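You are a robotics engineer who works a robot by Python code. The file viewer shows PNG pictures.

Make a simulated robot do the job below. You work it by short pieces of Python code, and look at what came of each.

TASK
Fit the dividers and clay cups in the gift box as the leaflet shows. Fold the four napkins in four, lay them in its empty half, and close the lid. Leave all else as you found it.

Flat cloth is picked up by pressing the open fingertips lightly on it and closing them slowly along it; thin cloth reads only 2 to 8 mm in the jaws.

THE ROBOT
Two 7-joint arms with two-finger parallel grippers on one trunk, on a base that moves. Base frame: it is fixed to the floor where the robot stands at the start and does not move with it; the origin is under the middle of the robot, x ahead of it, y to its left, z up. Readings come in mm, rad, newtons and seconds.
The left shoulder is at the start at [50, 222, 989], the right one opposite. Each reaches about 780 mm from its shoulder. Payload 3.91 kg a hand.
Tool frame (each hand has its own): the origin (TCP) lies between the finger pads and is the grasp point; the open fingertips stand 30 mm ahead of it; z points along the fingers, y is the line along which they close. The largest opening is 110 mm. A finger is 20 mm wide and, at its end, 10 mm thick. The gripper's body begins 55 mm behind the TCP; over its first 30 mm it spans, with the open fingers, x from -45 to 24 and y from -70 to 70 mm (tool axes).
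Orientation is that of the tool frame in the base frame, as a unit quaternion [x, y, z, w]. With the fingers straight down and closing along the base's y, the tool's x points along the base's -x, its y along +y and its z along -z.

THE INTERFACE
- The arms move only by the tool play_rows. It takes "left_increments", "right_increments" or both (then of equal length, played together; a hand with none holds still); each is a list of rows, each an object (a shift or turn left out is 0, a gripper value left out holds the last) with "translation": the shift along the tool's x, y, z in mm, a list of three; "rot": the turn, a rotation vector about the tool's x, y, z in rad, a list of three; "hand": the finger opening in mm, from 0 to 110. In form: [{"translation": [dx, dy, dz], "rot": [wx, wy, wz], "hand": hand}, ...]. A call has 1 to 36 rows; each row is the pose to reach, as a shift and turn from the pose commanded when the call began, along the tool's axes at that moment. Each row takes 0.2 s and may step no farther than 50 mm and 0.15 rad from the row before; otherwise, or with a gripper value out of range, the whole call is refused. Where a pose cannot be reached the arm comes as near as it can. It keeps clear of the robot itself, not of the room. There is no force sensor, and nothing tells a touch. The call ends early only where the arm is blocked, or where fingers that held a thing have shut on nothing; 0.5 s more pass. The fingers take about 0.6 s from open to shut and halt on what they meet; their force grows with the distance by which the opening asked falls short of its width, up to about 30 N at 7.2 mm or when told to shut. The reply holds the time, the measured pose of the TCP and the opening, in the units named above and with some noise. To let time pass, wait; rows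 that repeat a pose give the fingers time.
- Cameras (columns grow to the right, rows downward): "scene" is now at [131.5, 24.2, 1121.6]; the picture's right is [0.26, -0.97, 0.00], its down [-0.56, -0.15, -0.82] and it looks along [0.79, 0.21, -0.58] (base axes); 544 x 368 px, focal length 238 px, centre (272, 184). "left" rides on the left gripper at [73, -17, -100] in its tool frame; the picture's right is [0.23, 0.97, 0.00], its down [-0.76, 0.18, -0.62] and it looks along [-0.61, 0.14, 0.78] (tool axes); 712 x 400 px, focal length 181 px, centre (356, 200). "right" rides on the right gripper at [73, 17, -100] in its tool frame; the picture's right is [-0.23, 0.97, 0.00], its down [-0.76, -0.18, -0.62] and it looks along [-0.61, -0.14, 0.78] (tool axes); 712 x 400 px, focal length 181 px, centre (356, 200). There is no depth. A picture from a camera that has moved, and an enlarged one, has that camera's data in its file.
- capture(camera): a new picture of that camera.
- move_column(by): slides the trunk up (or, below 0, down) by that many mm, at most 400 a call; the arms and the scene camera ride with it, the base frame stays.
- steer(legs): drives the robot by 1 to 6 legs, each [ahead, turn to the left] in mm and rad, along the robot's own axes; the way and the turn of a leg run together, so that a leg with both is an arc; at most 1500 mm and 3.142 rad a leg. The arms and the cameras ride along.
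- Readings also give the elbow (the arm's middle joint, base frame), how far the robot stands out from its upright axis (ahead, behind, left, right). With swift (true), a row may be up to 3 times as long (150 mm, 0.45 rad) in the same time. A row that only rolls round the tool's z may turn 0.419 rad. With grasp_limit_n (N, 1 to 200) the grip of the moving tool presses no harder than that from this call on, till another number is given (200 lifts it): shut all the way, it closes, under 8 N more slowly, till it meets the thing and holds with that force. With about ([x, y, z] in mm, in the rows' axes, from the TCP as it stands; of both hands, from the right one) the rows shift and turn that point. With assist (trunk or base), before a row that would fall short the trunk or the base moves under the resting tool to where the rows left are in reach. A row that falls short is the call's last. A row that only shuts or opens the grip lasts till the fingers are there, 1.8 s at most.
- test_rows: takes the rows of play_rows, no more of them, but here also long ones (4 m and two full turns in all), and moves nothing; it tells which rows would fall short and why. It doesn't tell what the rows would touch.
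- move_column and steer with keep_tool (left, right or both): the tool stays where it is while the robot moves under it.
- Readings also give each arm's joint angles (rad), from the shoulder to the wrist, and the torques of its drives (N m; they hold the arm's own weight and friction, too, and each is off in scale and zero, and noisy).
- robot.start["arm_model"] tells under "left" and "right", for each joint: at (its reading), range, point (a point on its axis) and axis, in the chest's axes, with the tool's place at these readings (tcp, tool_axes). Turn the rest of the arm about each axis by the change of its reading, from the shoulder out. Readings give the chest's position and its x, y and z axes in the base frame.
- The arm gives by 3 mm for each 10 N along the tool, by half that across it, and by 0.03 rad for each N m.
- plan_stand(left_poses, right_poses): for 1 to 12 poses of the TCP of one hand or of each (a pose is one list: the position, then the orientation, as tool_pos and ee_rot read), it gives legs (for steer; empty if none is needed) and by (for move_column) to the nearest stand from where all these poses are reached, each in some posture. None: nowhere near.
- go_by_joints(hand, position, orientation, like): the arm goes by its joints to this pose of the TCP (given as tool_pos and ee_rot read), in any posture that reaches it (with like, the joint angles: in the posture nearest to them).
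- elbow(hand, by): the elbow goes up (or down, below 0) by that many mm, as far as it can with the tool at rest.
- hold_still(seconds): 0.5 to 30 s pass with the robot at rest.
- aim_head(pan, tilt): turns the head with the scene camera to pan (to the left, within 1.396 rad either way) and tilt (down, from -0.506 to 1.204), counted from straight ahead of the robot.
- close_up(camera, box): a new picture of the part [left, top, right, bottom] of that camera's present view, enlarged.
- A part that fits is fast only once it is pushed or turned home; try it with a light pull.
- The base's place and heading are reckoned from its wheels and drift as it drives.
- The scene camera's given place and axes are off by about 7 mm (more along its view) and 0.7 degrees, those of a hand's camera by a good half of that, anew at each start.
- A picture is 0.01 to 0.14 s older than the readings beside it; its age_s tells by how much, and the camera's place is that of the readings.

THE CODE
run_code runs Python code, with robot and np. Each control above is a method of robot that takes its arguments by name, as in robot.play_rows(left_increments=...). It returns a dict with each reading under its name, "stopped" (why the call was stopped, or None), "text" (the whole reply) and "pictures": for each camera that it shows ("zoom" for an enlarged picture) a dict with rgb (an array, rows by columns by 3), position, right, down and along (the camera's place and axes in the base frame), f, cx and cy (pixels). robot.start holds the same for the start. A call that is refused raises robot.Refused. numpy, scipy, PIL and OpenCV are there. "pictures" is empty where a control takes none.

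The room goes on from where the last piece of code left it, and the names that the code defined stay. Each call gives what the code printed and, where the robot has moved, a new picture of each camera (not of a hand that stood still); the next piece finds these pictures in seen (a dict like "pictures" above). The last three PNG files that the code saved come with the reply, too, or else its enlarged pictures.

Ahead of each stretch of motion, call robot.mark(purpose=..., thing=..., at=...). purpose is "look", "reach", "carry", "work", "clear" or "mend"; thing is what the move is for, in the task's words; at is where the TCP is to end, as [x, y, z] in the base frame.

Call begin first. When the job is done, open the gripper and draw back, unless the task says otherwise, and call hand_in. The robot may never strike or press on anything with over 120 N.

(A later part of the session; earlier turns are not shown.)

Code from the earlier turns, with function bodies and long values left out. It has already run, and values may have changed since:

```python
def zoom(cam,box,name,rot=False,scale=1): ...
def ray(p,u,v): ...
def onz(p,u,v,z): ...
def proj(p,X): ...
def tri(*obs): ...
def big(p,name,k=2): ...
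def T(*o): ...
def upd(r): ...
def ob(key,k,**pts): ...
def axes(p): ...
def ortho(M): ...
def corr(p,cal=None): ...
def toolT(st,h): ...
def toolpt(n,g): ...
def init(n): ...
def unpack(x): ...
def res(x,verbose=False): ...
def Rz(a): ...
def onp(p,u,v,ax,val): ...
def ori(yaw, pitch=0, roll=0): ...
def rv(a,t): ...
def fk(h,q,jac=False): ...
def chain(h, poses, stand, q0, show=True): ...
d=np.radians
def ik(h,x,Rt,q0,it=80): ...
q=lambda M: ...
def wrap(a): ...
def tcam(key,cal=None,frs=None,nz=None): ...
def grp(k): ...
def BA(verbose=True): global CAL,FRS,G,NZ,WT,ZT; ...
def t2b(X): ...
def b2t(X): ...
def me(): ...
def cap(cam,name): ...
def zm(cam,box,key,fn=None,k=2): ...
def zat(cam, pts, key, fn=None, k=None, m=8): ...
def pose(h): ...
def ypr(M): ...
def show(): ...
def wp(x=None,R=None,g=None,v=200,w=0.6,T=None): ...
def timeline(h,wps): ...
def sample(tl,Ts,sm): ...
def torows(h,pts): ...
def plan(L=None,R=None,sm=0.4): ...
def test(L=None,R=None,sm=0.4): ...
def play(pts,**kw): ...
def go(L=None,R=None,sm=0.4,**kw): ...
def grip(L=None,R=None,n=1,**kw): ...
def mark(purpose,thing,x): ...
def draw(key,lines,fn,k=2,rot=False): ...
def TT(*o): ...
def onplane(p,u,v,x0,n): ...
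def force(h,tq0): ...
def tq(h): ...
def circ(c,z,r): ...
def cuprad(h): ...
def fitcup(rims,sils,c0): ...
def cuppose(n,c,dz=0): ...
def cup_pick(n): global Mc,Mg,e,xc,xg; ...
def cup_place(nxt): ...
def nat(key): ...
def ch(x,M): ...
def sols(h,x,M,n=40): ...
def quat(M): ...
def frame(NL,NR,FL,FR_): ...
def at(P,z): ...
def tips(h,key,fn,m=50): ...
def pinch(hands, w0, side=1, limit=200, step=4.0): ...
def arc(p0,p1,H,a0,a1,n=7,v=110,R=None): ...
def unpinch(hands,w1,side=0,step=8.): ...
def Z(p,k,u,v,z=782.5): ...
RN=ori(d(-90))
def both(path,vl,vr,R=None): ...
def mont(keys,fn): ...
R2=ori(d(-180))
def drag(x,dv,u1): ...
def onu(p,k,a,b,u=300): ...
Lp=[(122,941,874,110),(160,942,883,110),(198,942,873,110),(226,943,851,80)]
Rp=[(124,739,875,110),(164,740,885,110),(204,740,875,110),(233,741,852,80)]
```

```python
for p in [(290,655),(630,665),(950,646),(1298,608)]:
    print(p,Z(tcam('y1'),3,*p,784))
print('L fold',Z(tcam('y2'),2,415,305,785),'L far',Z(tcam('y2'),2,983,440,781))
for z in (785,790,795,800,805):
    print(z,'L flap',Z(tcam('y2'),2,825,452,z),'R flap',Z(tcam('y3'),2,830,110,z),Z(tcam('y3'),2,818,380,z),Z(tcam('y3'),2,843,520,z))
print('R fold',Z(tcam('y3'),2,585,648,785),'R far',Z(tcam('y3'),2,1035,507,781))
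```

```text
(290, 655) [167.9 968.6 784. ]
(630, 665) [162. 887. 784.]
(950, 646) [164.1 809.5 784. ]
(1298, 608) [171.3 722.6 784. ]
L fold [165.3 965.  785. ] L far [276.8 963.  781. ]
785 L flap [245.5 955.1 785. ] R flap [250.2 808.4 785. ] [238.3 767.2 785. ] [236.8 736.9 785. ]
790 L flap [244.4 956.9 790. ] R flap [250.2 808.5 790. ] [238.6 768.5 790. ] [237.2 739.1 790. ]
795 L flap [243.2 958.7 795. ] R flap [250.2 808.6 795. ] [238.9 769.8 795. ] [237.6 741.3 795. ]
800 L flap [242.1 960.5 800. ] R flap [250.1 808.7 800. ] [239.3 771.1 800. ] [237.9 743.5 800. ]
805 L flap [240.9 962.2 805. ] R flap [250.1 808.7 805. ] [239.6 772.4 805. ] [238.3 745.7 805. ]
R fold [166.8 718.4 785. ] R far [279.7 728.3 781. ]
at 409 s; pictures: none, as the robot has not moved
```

```python
go(L=[wp([231,943,835],RN,v=70),wp([234,943,819],RN,v=50)],R=[wp([238,741,835],RN,v=70),wp([241,741,819],RN,v=50)])
mark('clear','yellow napkin: let go and smooth the hem',[255,840,817])
unpinch(['left','right'],34,side=0.7)
show()
zat('scene',[(100,700,780),(100,990,780),(320,700,780),(320,990,780)],'y1','y1.png',m=20)
zat('left',[(140,900,780),(140,990,780),(300,900,780),(300,990,780),(226,940,820)],'y2','y2.png',m=20)
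zat('right',[(140,700,780),(140,800,780),(300,700,780),(300,800,780),(230,738,820)],'y3','y3.png',m=20)
```

```text
left off by [-0.5 -0.1  1.6] 0.4 deg
width 33.9 33.9 None
left [245.  942.9 819.1] ypr [-90.3  -0.3   0.2] w 33.9 q [1.46, 0.45, -1.79, 1.67, 1.44, -1.32, -0.28]
right [251.7 741.2 818.7] ypr [-89.8   0.   -0.2] w 33.9 q [1.37, 0.58, -1.66, 1.66, -1.75, 1.39, -0.51]
t 411.9 chest [-190.1  885.  1117.3] stopped None
at 412 s; pictures: scene, right, left, y1.png, y2.png, y3.png
```

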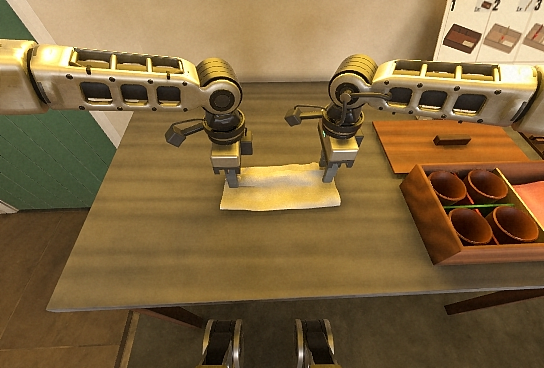

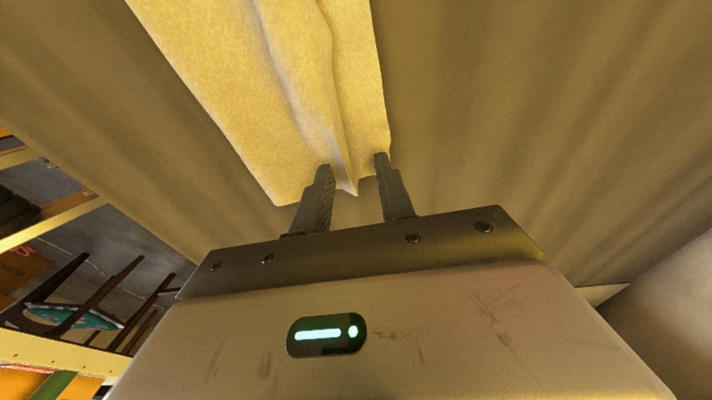

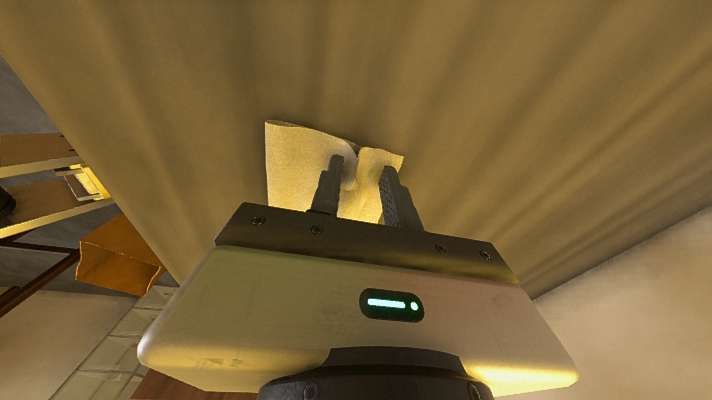

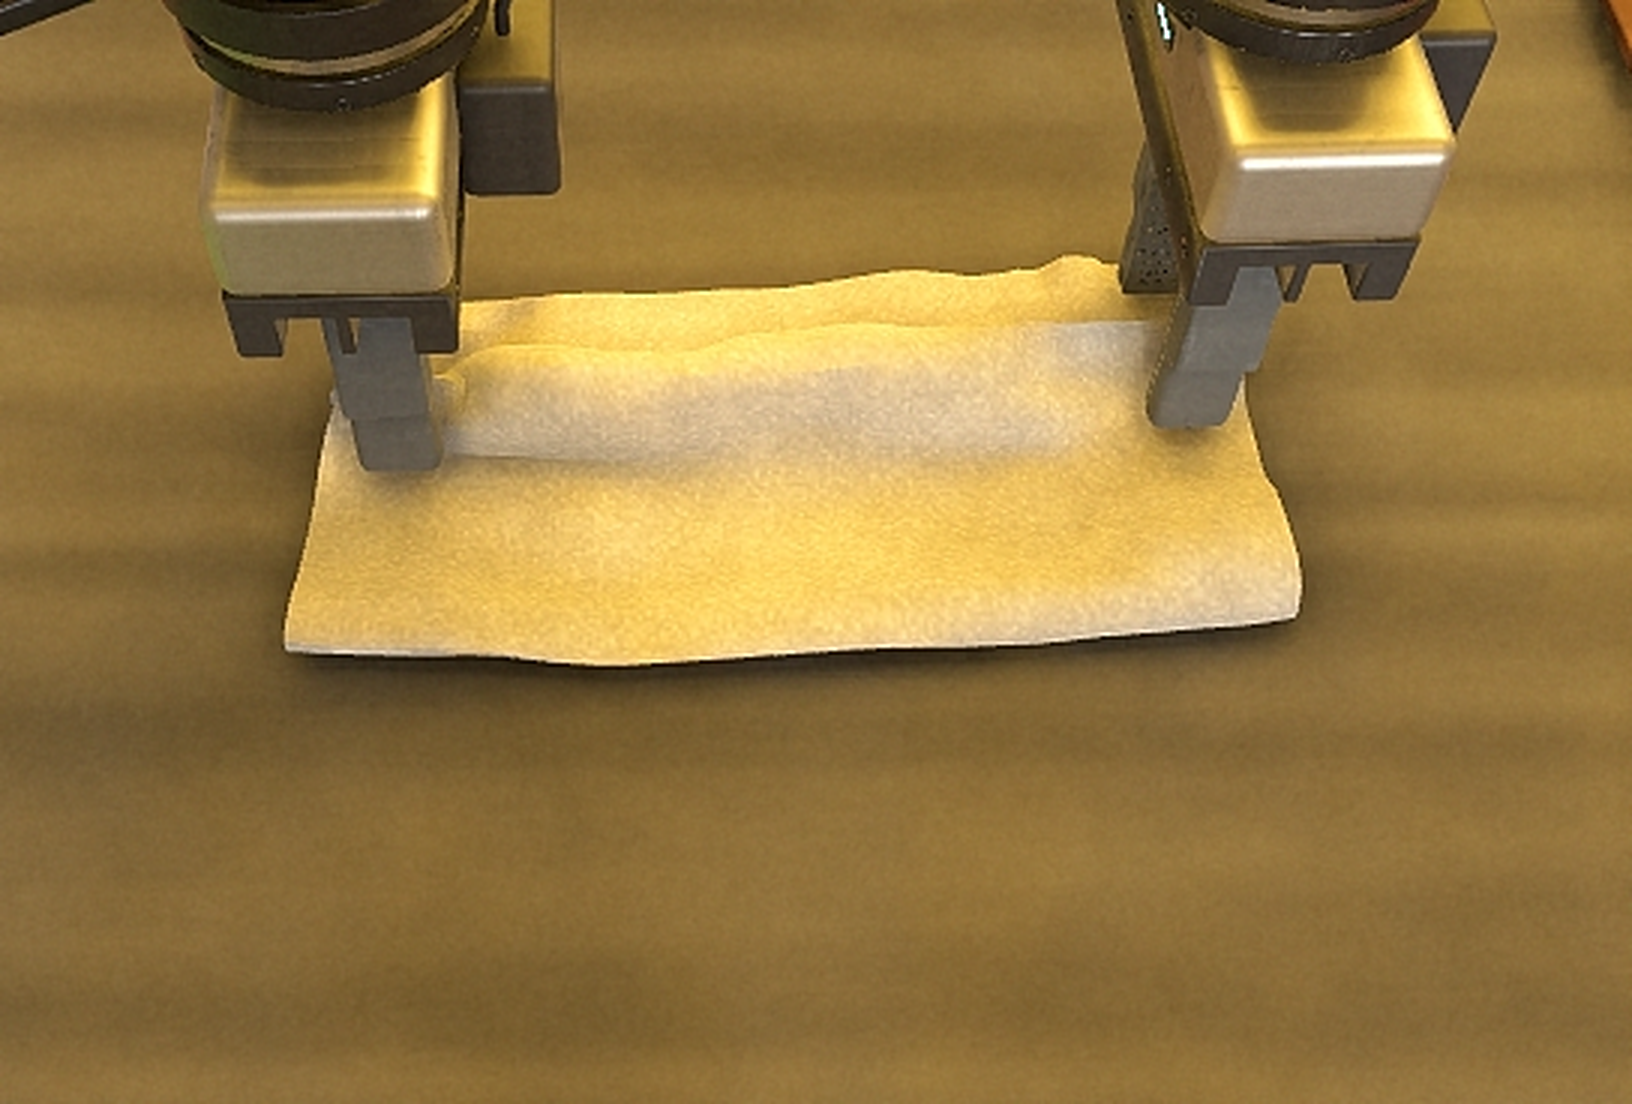

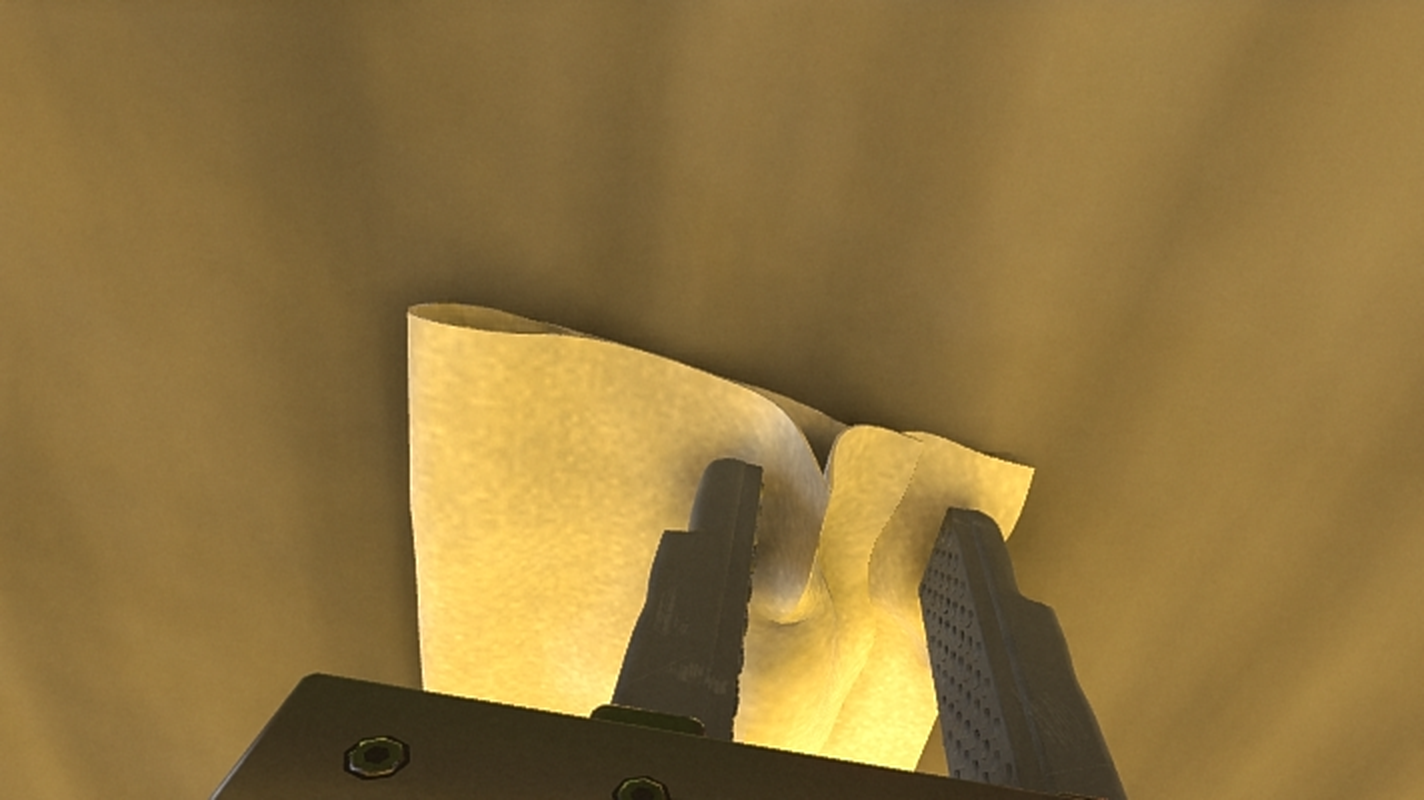

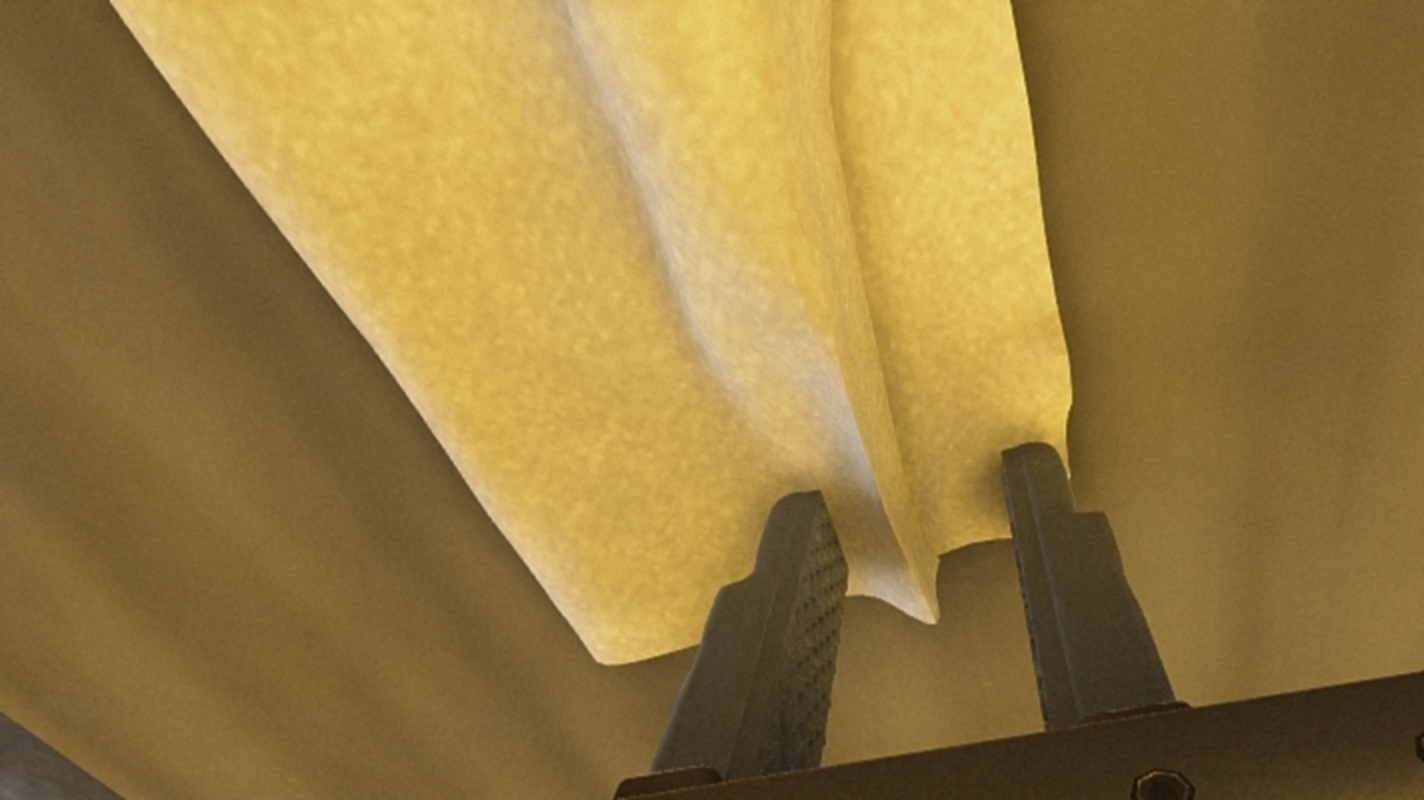

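```python
zat('left',[(215,935,780),(215,975,780),(285,935,780),(285,975,780),(240,950,815)],'y4','y4.png',m=6)
zat('right',[(215,710,780),(215,790,780),(290,710,780),(290,790,780),(245,720,815)],'y5','y5.png',m=6)
# side-edge profiles assuming the side edge lies in the plane v=const
def onv(key,k,px,py,v):
    a=Z(tcam(key),k,px,py,781.);b=Z(tcam(key),k,px,py,800.);t=(v-a[1])/(b[1]-a[1]);return a+t*(b-a)
for p in [(410,312),(590,338),(700,372),(770,398),(805,440),(824,478),(835,440),(855,426),(920,440),(1033,468)]:
    print('L',p,onv('y2',2,*p,964).round(1),Z(tcam('y2'),2,*p,783))
for p in [(600,660),(700,645),(848,596),(880,598),(935,622),(938,557),(1008,540)]:
    print('R',p,onv('y3',2,*p,722).round(1),onv('y3',2,*p,727).round(1),Z(tcam('y3'),2,*p,783))
for p in [(830,100),(865,280),(900,450)]: print('R flap edge',Z(tcam('y3'),2,*p,783))
for p in [(920,440),(872,560),(865,660),(820,750)]: print('L flap edge',Z(tcam('y2'),2,*p,783))
```

```text
L (410, 312) [165.2 964.  780.8] [166.1 964.8 783. ]
L (590, 338) [194.2 964.  774.1] [195.9 967.1 783. ]
L (700, 372) [214.8 964.  779.1] [215.1 965.4 783. ]
L (770, 398) [227.9 964.  784.3] [228.  963.5 783. ]
L (805, 440) [234.4 964.  799.6] [235.8 957.1 783. ]
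L (824, 478) [237.5 964.  812.4] [240.9 950.5 783. ]
L (835, 440) [239.6 964.  796.9] [241.2 958.3 783. ]
L (855, 426) [243.4 964.  788.8] [244.2 961.8 783. ]
L (920, 440) [255.4 964.  788.8] [256.7 961.8 783. ]
L (1033, 468) [276.5 964.  790.5] [279.3 961.1 783. ]
R (600, 660) [170.6 722.  789.8] [176. 727. 797.] [165.4 717.3 783. ]
R (700, 645) [195.4 722.  791.2] [199.5 727.  798.3] [190.7 716.2 783. ]
R (848, 596) [228.9 722.  782.9] [231.1 727.  790.5] [228.9 722.1 783. ]
R (880, 598) [236.5 722.  786.1] [238.3 727.  793.5] [235.8 719.9 783. ]
R (935, 622) [248.8 722.  798.4] [249.9 727.  805.1] [246.3 710.6 783. ]
R (938, 557) [249.6 722.  773.9] [250.7 727.  782. ] [250.8 727.6 783. ]
R (1008, 540) [266.  722.  772.5] [266.1 727.  780.7] [266.2 728.4 783. ]
R flap edge [252.5 809.  783. ]
R flap edge [250.7 784.1 783. ]
R flap edge [248.9 753.2 783. ]
L flap edge [256.7 961.8 783. ]
L flap edge [254.6 934.9 783. ]
L flap edge [259.8 909.3 783. ]
L flap edge [256.1 879.7 783. ]
at 412 s; pictures: y4.png, y5.png
```

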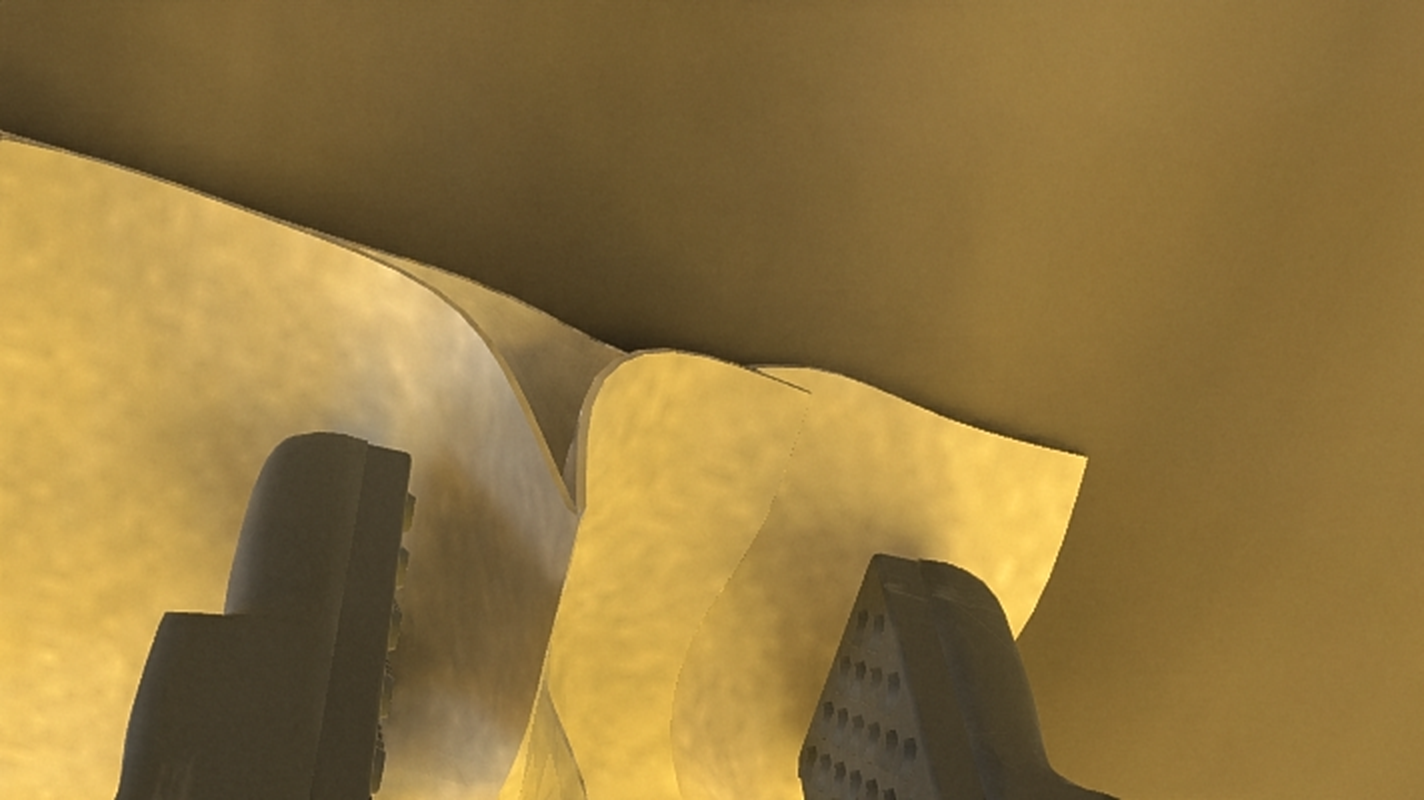

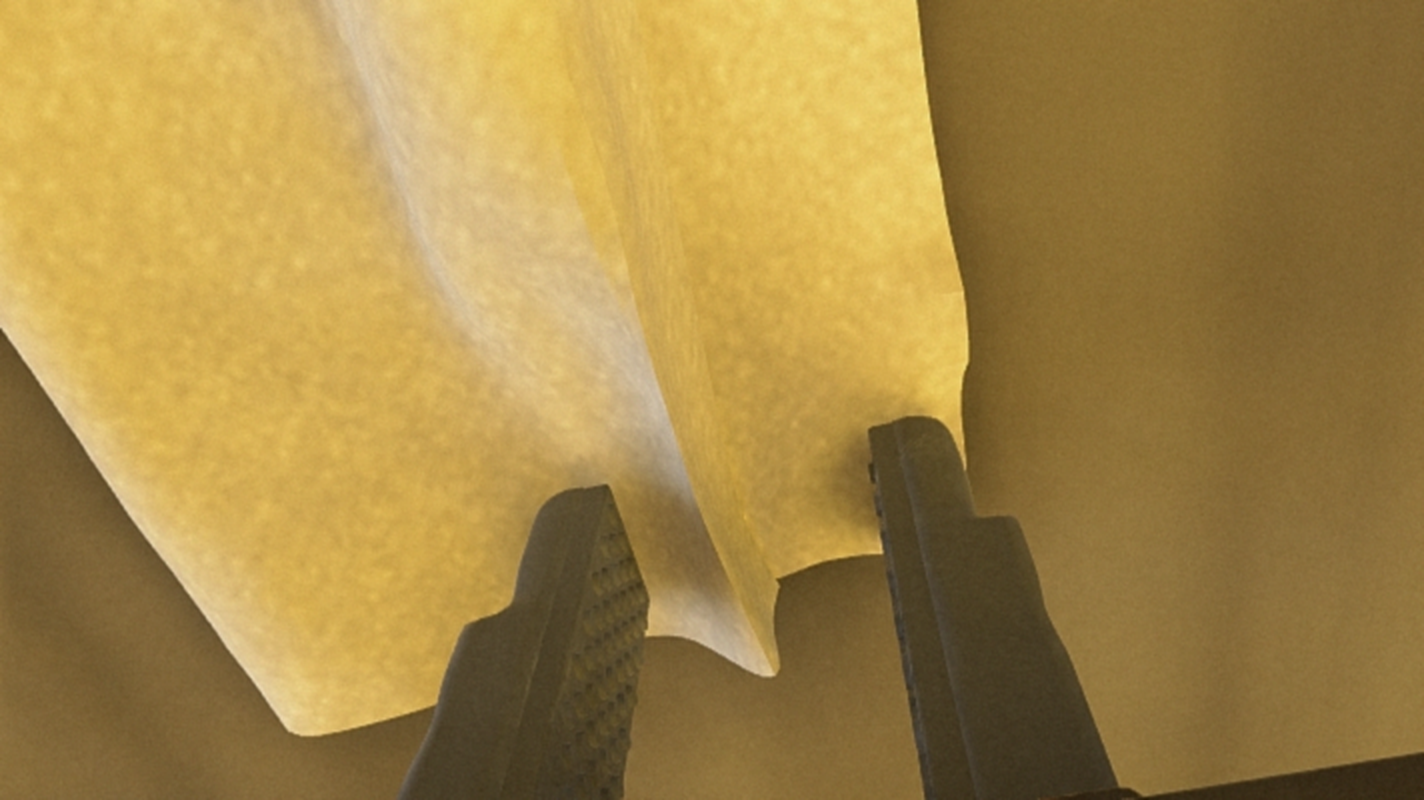

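```python
mark('work','yellow napkin: smooth the ridge at its hem',[235,840,814])
go(L=[wp([243,943,848],RN,g=34,v=90),wp([241,943,848],RN,g=0,T=0.6),wp([238,943,836],RN,v=50),wp([231,943,813.5],RN,v=40)],
   R=[wp([252,741,848],RN,g=34,v=90),wp([252,741,848],RN,g=0,T=0.6),wp([250,741,836],RN,v=50),wp([234,741,813.5],RN,v=45)],sm=0.1)
show()
zat('scene',[(100,700,780),(100,990,780),(320,700,780),(320,990,780)],'y1','y1.png',m=20)
zat('left',[(140,900,780),(140,990,780),(300,900,780),(300,990,780),(226,940,820)],'y2','y2.png',m=20)
zat('right',[(140,700,780),(140,800,780),(300,700,780),(300,800,780),(230,738,820)],'y3','y3.png',m=20)
```

```text
left [231.2 942.3 813.8] ypr [-89.8   0.2  -0.2] w 0.0 q [1.46, 0.46, -1.8, 1.72, 1.43, -1.31, -0.24]
right [233.7 740.9 813.2] ypr [-89.8  -0.1  -0.1] w 0.0 q [1.36, 0.61, -1.67, 1.74, -1.78, 1.38, -0.46]
t 414.4 chest [-190.2  885.  1116.4] stopped None
at 414 s; pictures: scene, right, left, y1.png, y2.png, y3.png
```

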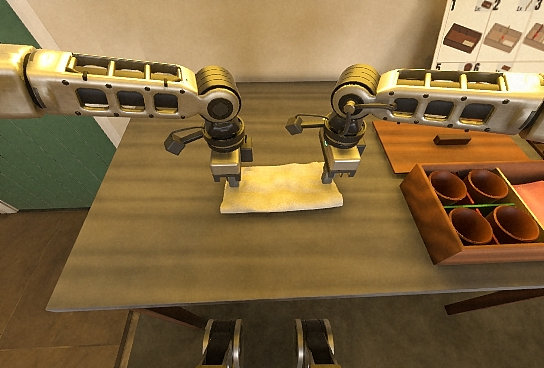

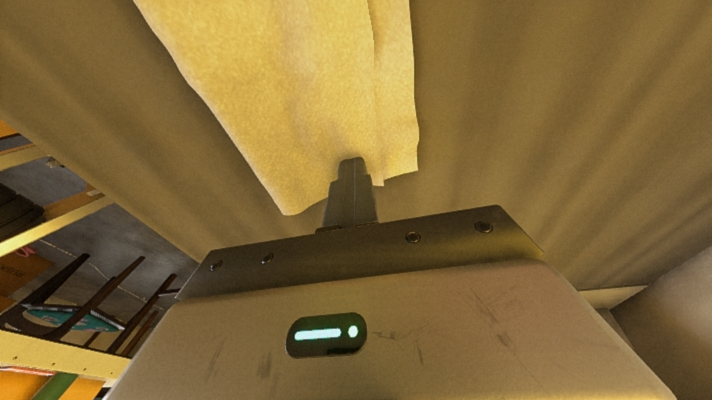

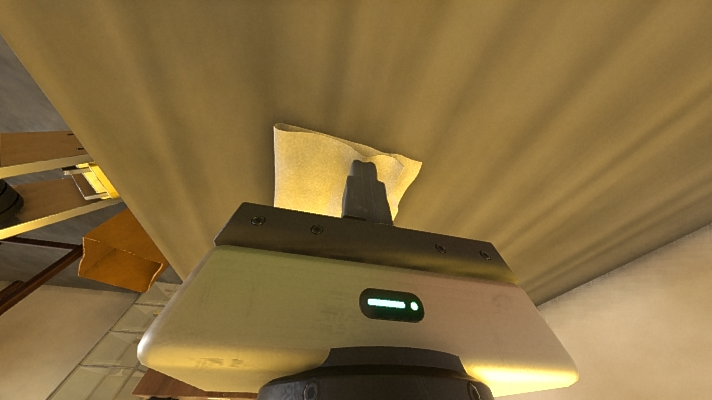

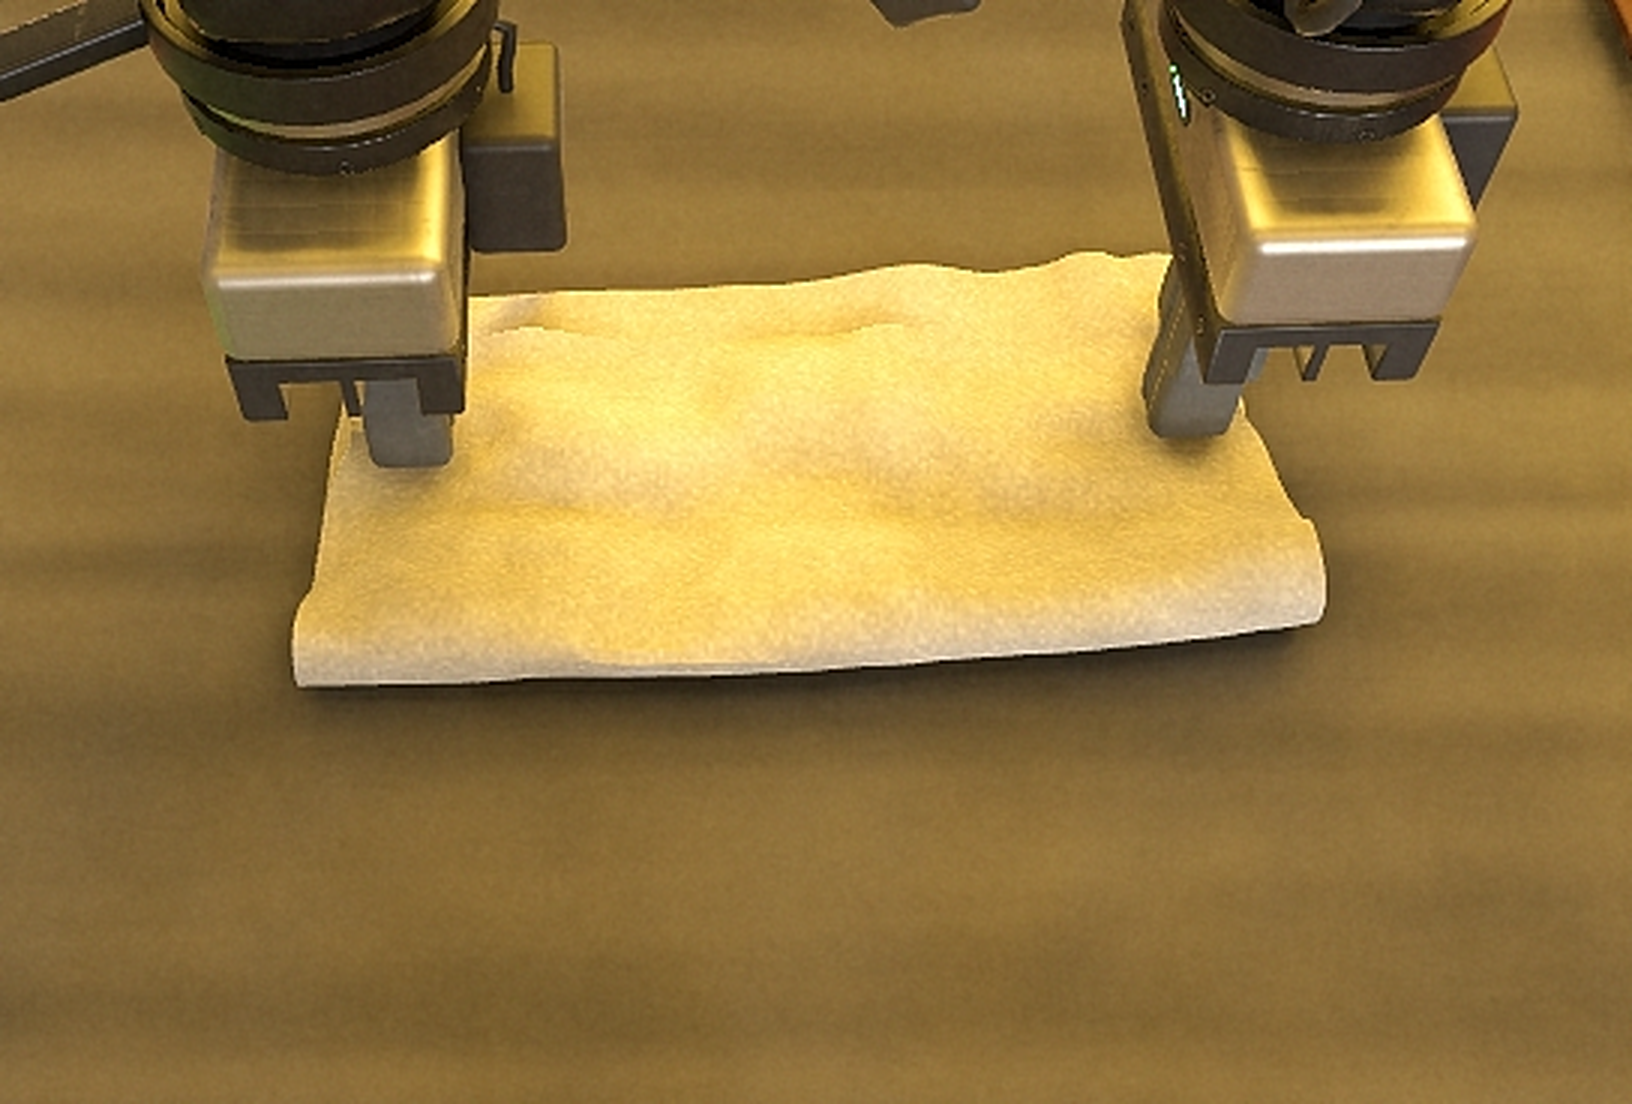

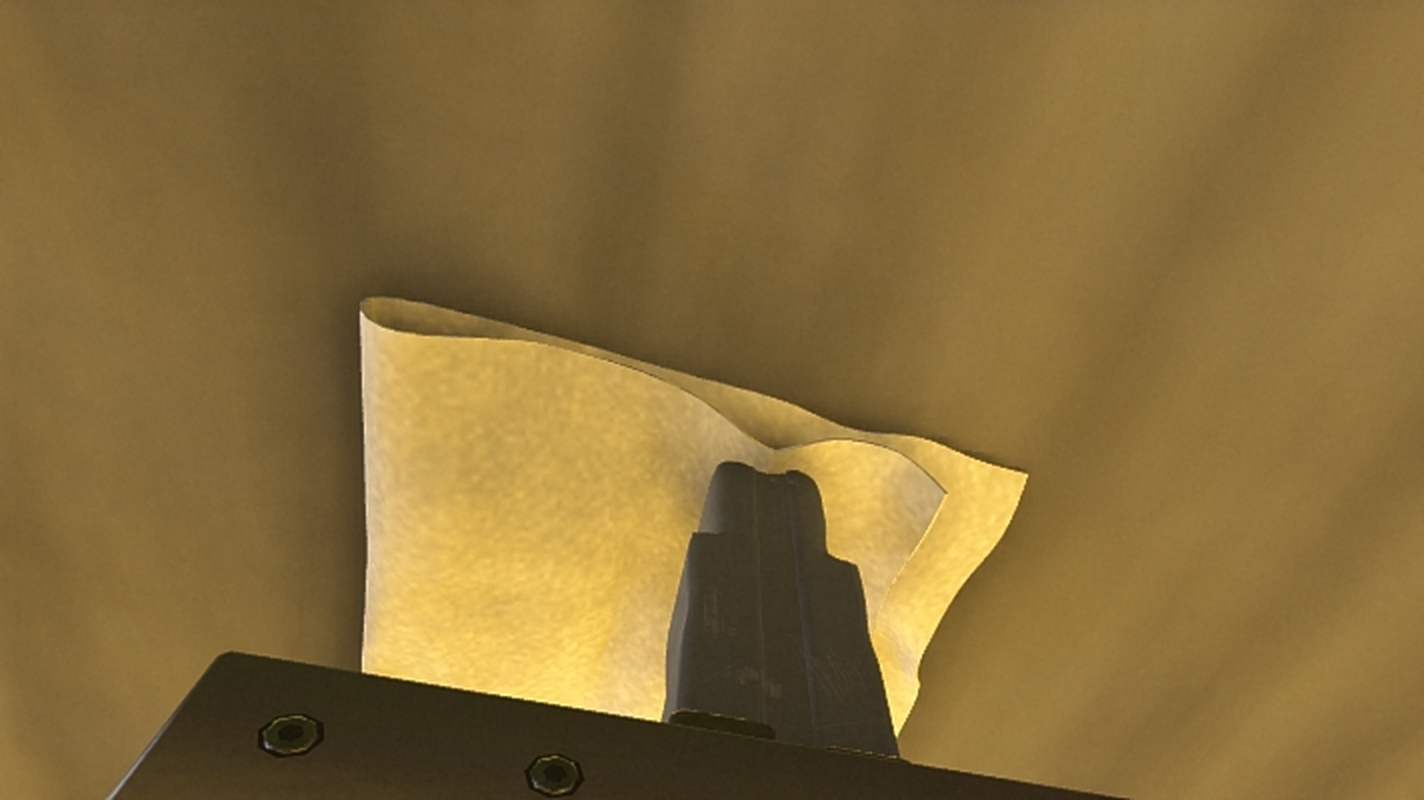

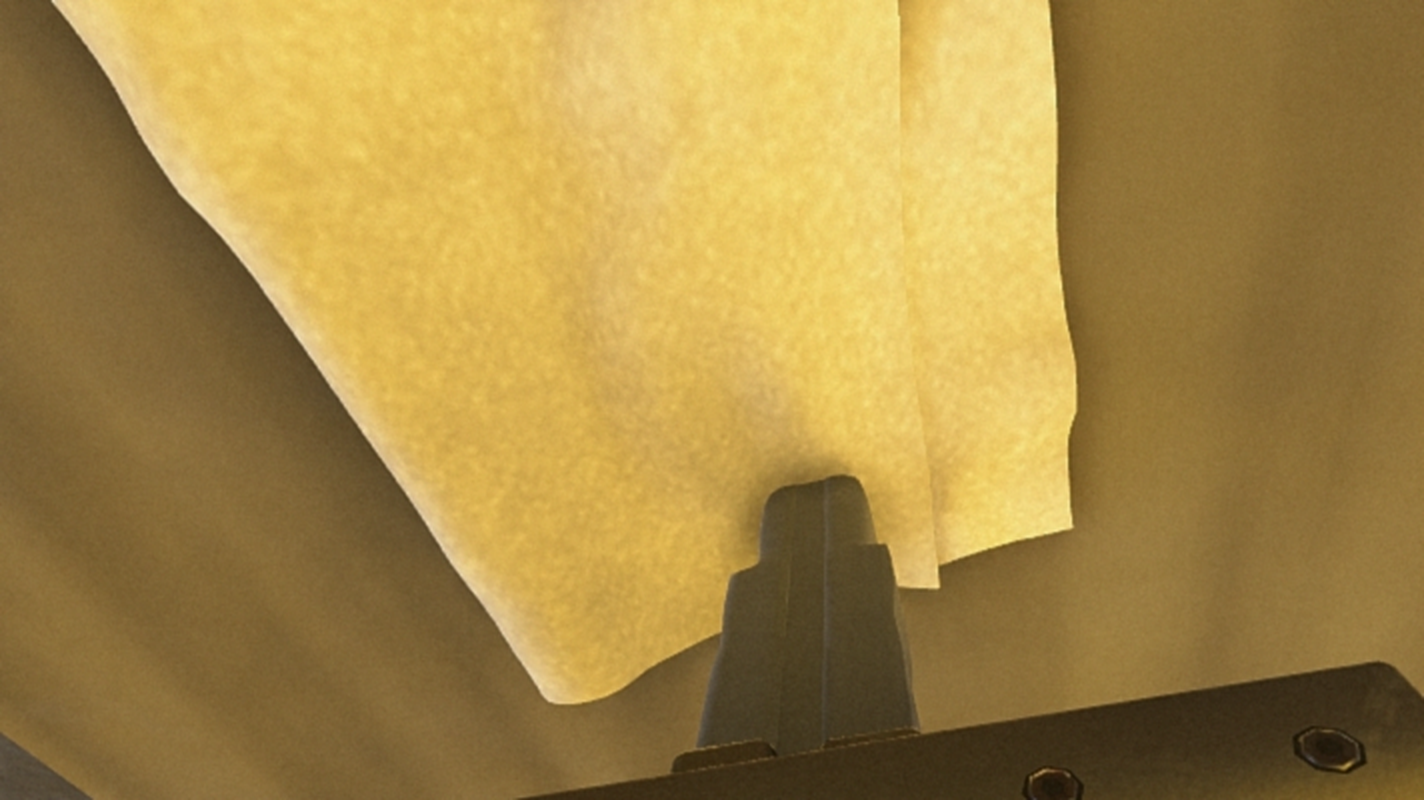

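```python
print(Z(tcam('y2'),2,945,492,785),Z(tcam('y2'),2,1027,475,781),Z(tcam('y3'),2,938,587,784),Z(tcam('y3'),2,1072,526,781))
go(L=[wp([234,943,812.2],RN,T=0.4),wp([246,943,812.2],RN,T=0.8)],R=[wp([238,741,812.2],RN,T=0.4),wp([259,742,812.2],RN,T=0.8)],sm=0.1)
show()
zat('scene',[(100,700,780),(100,990,780),(320,700,780),(320,990,780)],'y1','y1.png',m=20)
zat('left',[(140,900,780),(140,990,780),(300,900,780),(300,990,780),(226,940,820)],'y2','y2.png',m=20)
zat('right',[(140,700,780),(140,800,780),(300,700,780),(300,800,780),(230,738,820)],'y3','y3.png',m=20)
```

```text
[265.9 955.1 785. ] [281.3 960.3 781. ] [253.7 720.9 784. ] [283.5 728.  781. ]
left [245.4 943.4 812.2] ypr [-89.8   0.2  -0.2] w 0.0 q [1.45, 0.45, -1.79, 1.66, 1.44, -1.31, -0.29]
right [259.2 741.8 812.7] ypr [-90.   -0.1  -0.1] w 0.0 q [1.36, 0.56, -1.66, 1.62, -1.76, 1.38, -0.53]
t 416.1 chest [-190.2  885.  1116.5] stopped None
at 416 s; pictures: scene, right, left, y1.png, y2.png, y3.png
```

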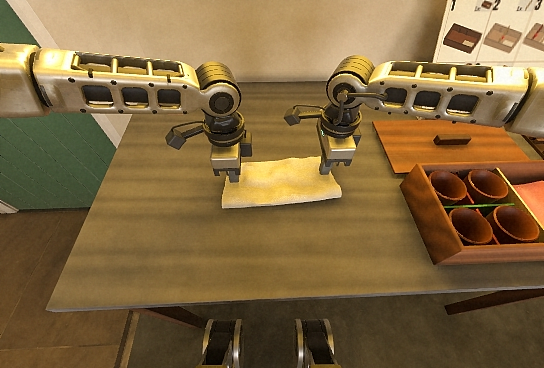

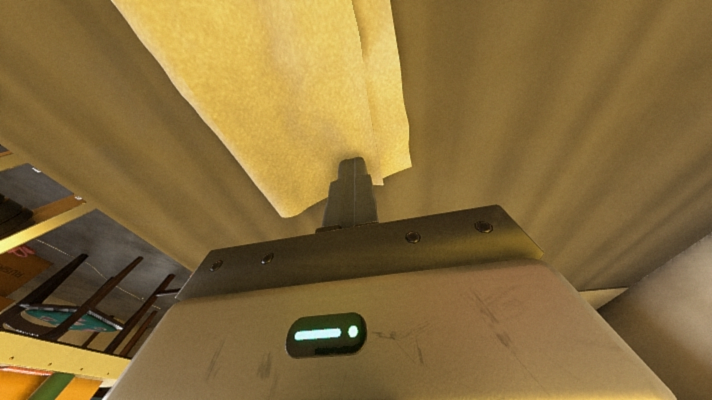

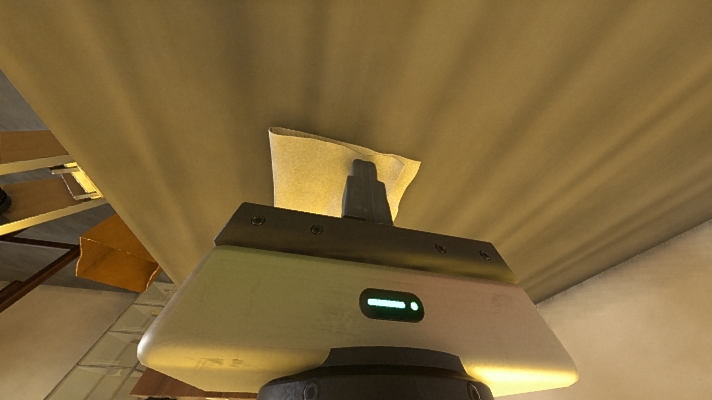

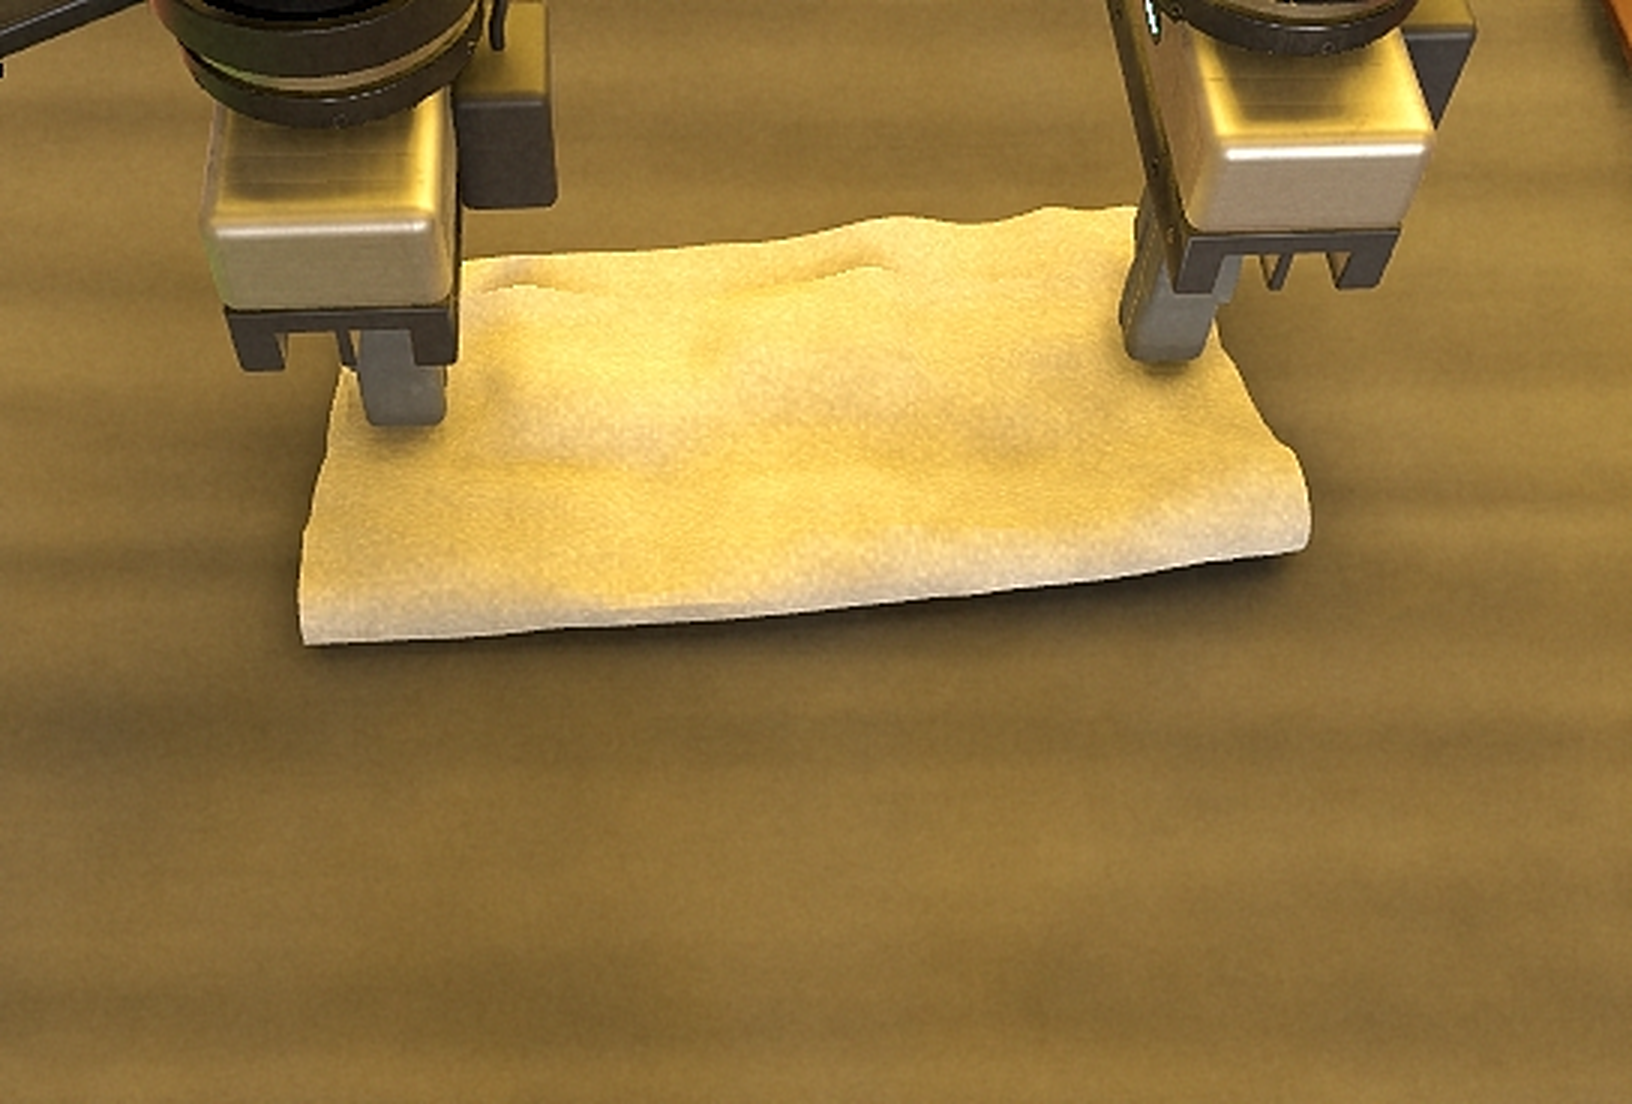

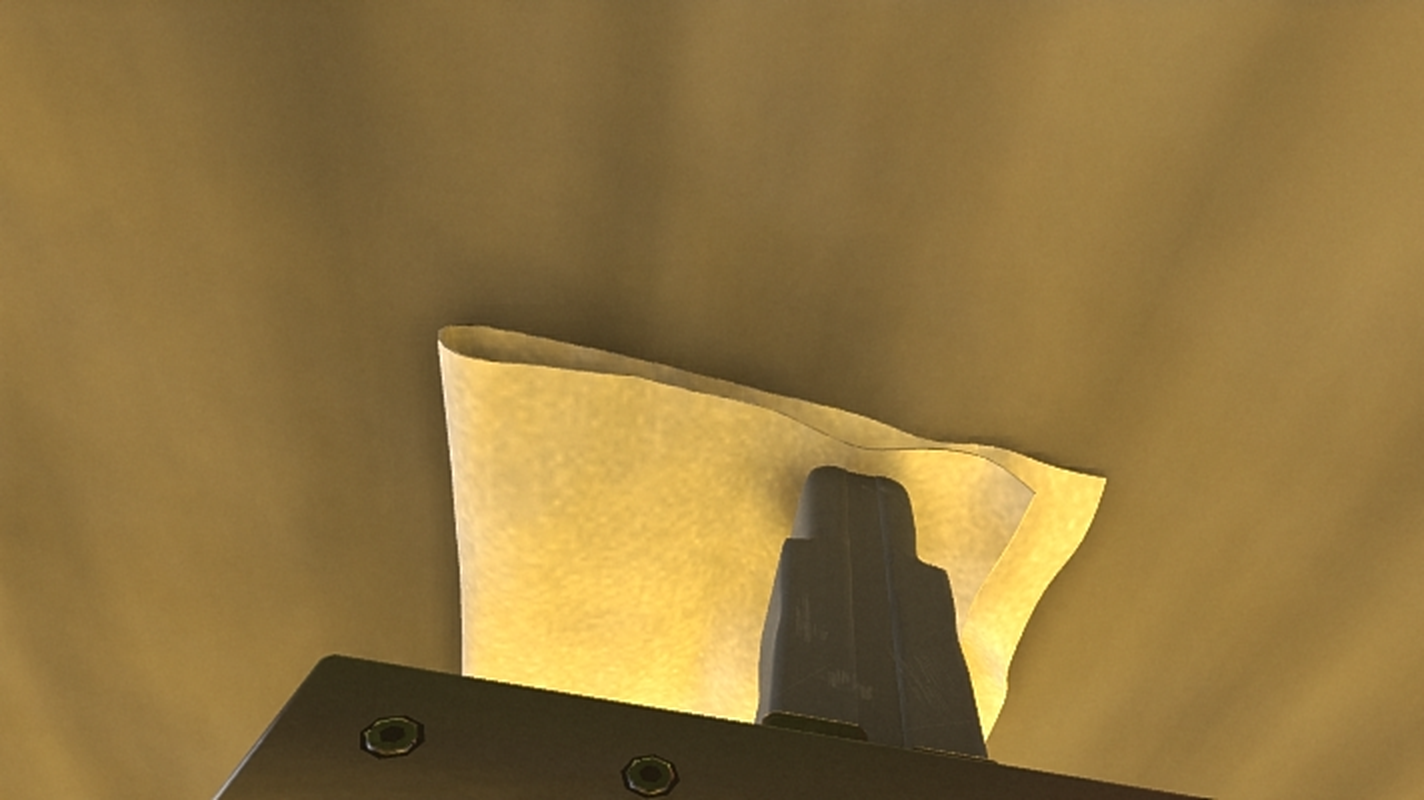

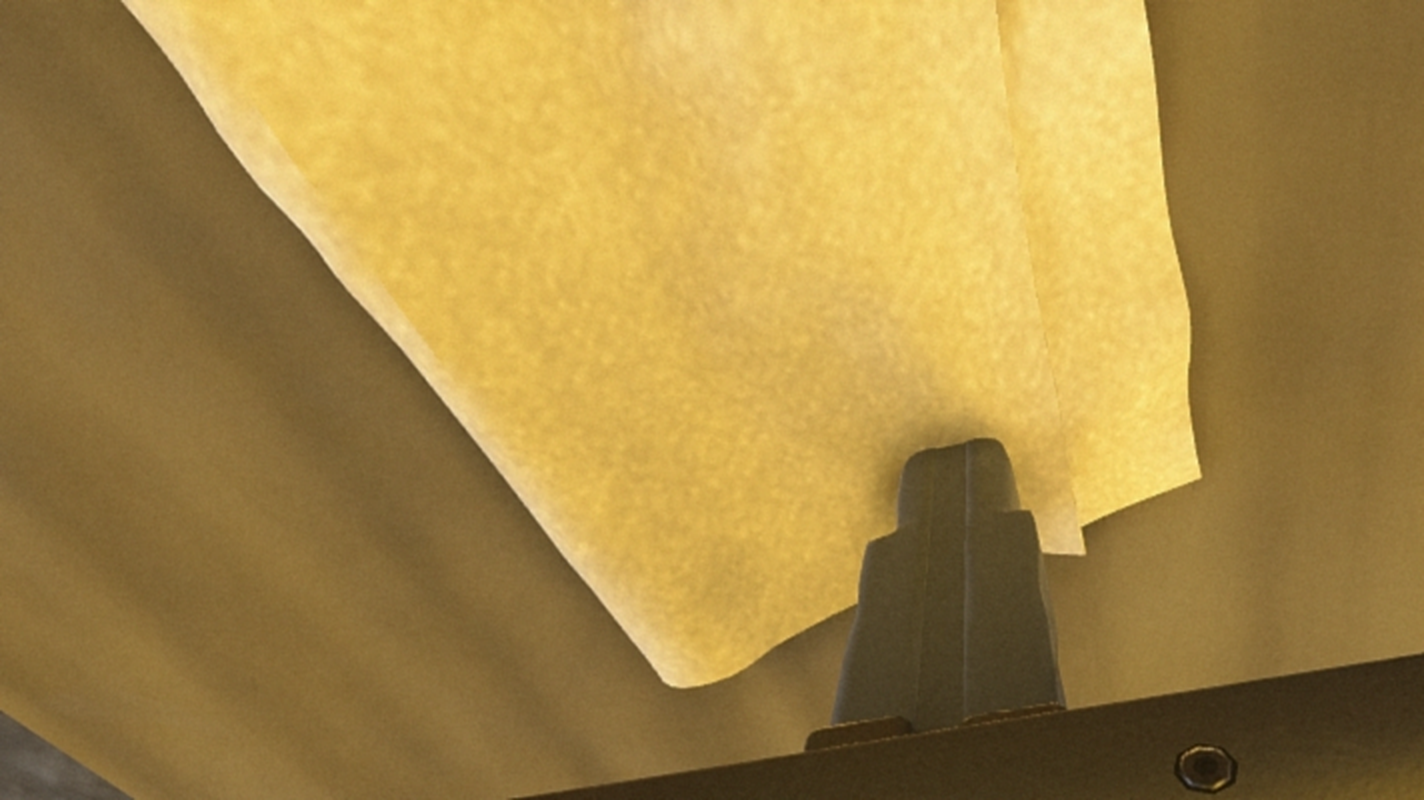

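```python
NL=Z(tcam('y2'),2,438,340,785);FL=Z(tcam('y2'),2,1105,478,781);FR_=Z(tcam('y3'),2,1200,478,781);NR=Z(tcam('y3'),2,668,682,793)
print(NL,Z(tcam('y1'),3,303,643,783),NR,Z(tcam('y1'),3,1306,546,786),FL,FR_)
print('top corners',Z(tcam('y2'),2,1035,492,786),Z(tcam('y3'),2,1085,554,784))
eu,ev,ang=frame(NL,NR,FL,FR_);print(eu,ev,np.degrees(ang))
print((NL+NR)/2,(FL+FR_)/2)
for p in [(600,628),(800,612),(1000,590),(770,242),(890,217),(970,224)]: print(Z(tcam('y1'),3,*p,782))
print(R2)
```

```text
[171.1 961.8 785. ] [171.1 965.8 783. ] [183.8 715.5 793. ] [187.3 717.8 786. ] [293.1 962.4 781. ] [303.9 733.4 781. ]
top corners [279.1 958.8 786. ] [279.3 722.6 784. ]
[1. 0. 0.] [-0.  1.  0.] 2.8417508441643706
[177.5 838.7 789. ] [298.5 847.9 781. ]
[173.  894.1 782. ]
[175.6 845.  782. ]
[179.9 795.1 782. ]
[294.9 845.2 782. ]
[302.9 810.8 782. ]
[299.5 788.5 782. ]
[[ 1.  0.  0.]
 [ 0. -1.  0.]
 [ 0.  0. -1.]]
at 416 s; pictures: none, as the robot has not moved
```

```python
RY=ori(d(-180+3));PY=np.array([232,841.5,0.])
Lw=[wp([245,946,850],RN,v=100),wp([235,1010,895],RN,g=40,v=170),wp([215,1150,915],RN,g=70,v=170)]
Rw=[wp([259,742,852],RN,v=100),wp([245,790,870],ori(d(-135)),g=50,w=0.7),wp(at(PY,838),RY,g=90,w=0.7)]
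print(test(L=Lw,R=Rw))
mark('reach','yellow napkin: middle of the strip, for the second fold',at(PY,838))
go(L=Lw,R=Rw)
show()
zat('scene',[(130,700,780),(130,990,780),(340,700,780),(340,990,780)],'y1','y1.png',m=20)
zat('right',[(160,700,780),(160,980,780),(310,700,780),(310,980,780)],'y3','y3.png',m=10)
```

```text
15 rows: every row is in reach
{'stopped': None, 'text': 'every row is in reach', 'every row is in reach': '', 'pictures': {}}
left [ 215.9 1150.3  915.3] ypr [-90.1  -0.    0.3] w 69.8 q [1.67, 1.15, -1.73, 2.01, 1.58, -1.49, -0.68]
right [232.1 842.3 837.9] ypr [-177.3   -0.2    0.3] w 90.1 q [1.36, 0.32, -1.59, 1.63, -1.78, 1.5, 1.23]
t 419.6 chest [-190.1  884.9 1115.2] stopped None
at 420 s; pictures: scene, right, left, y1.png, y3.png
```

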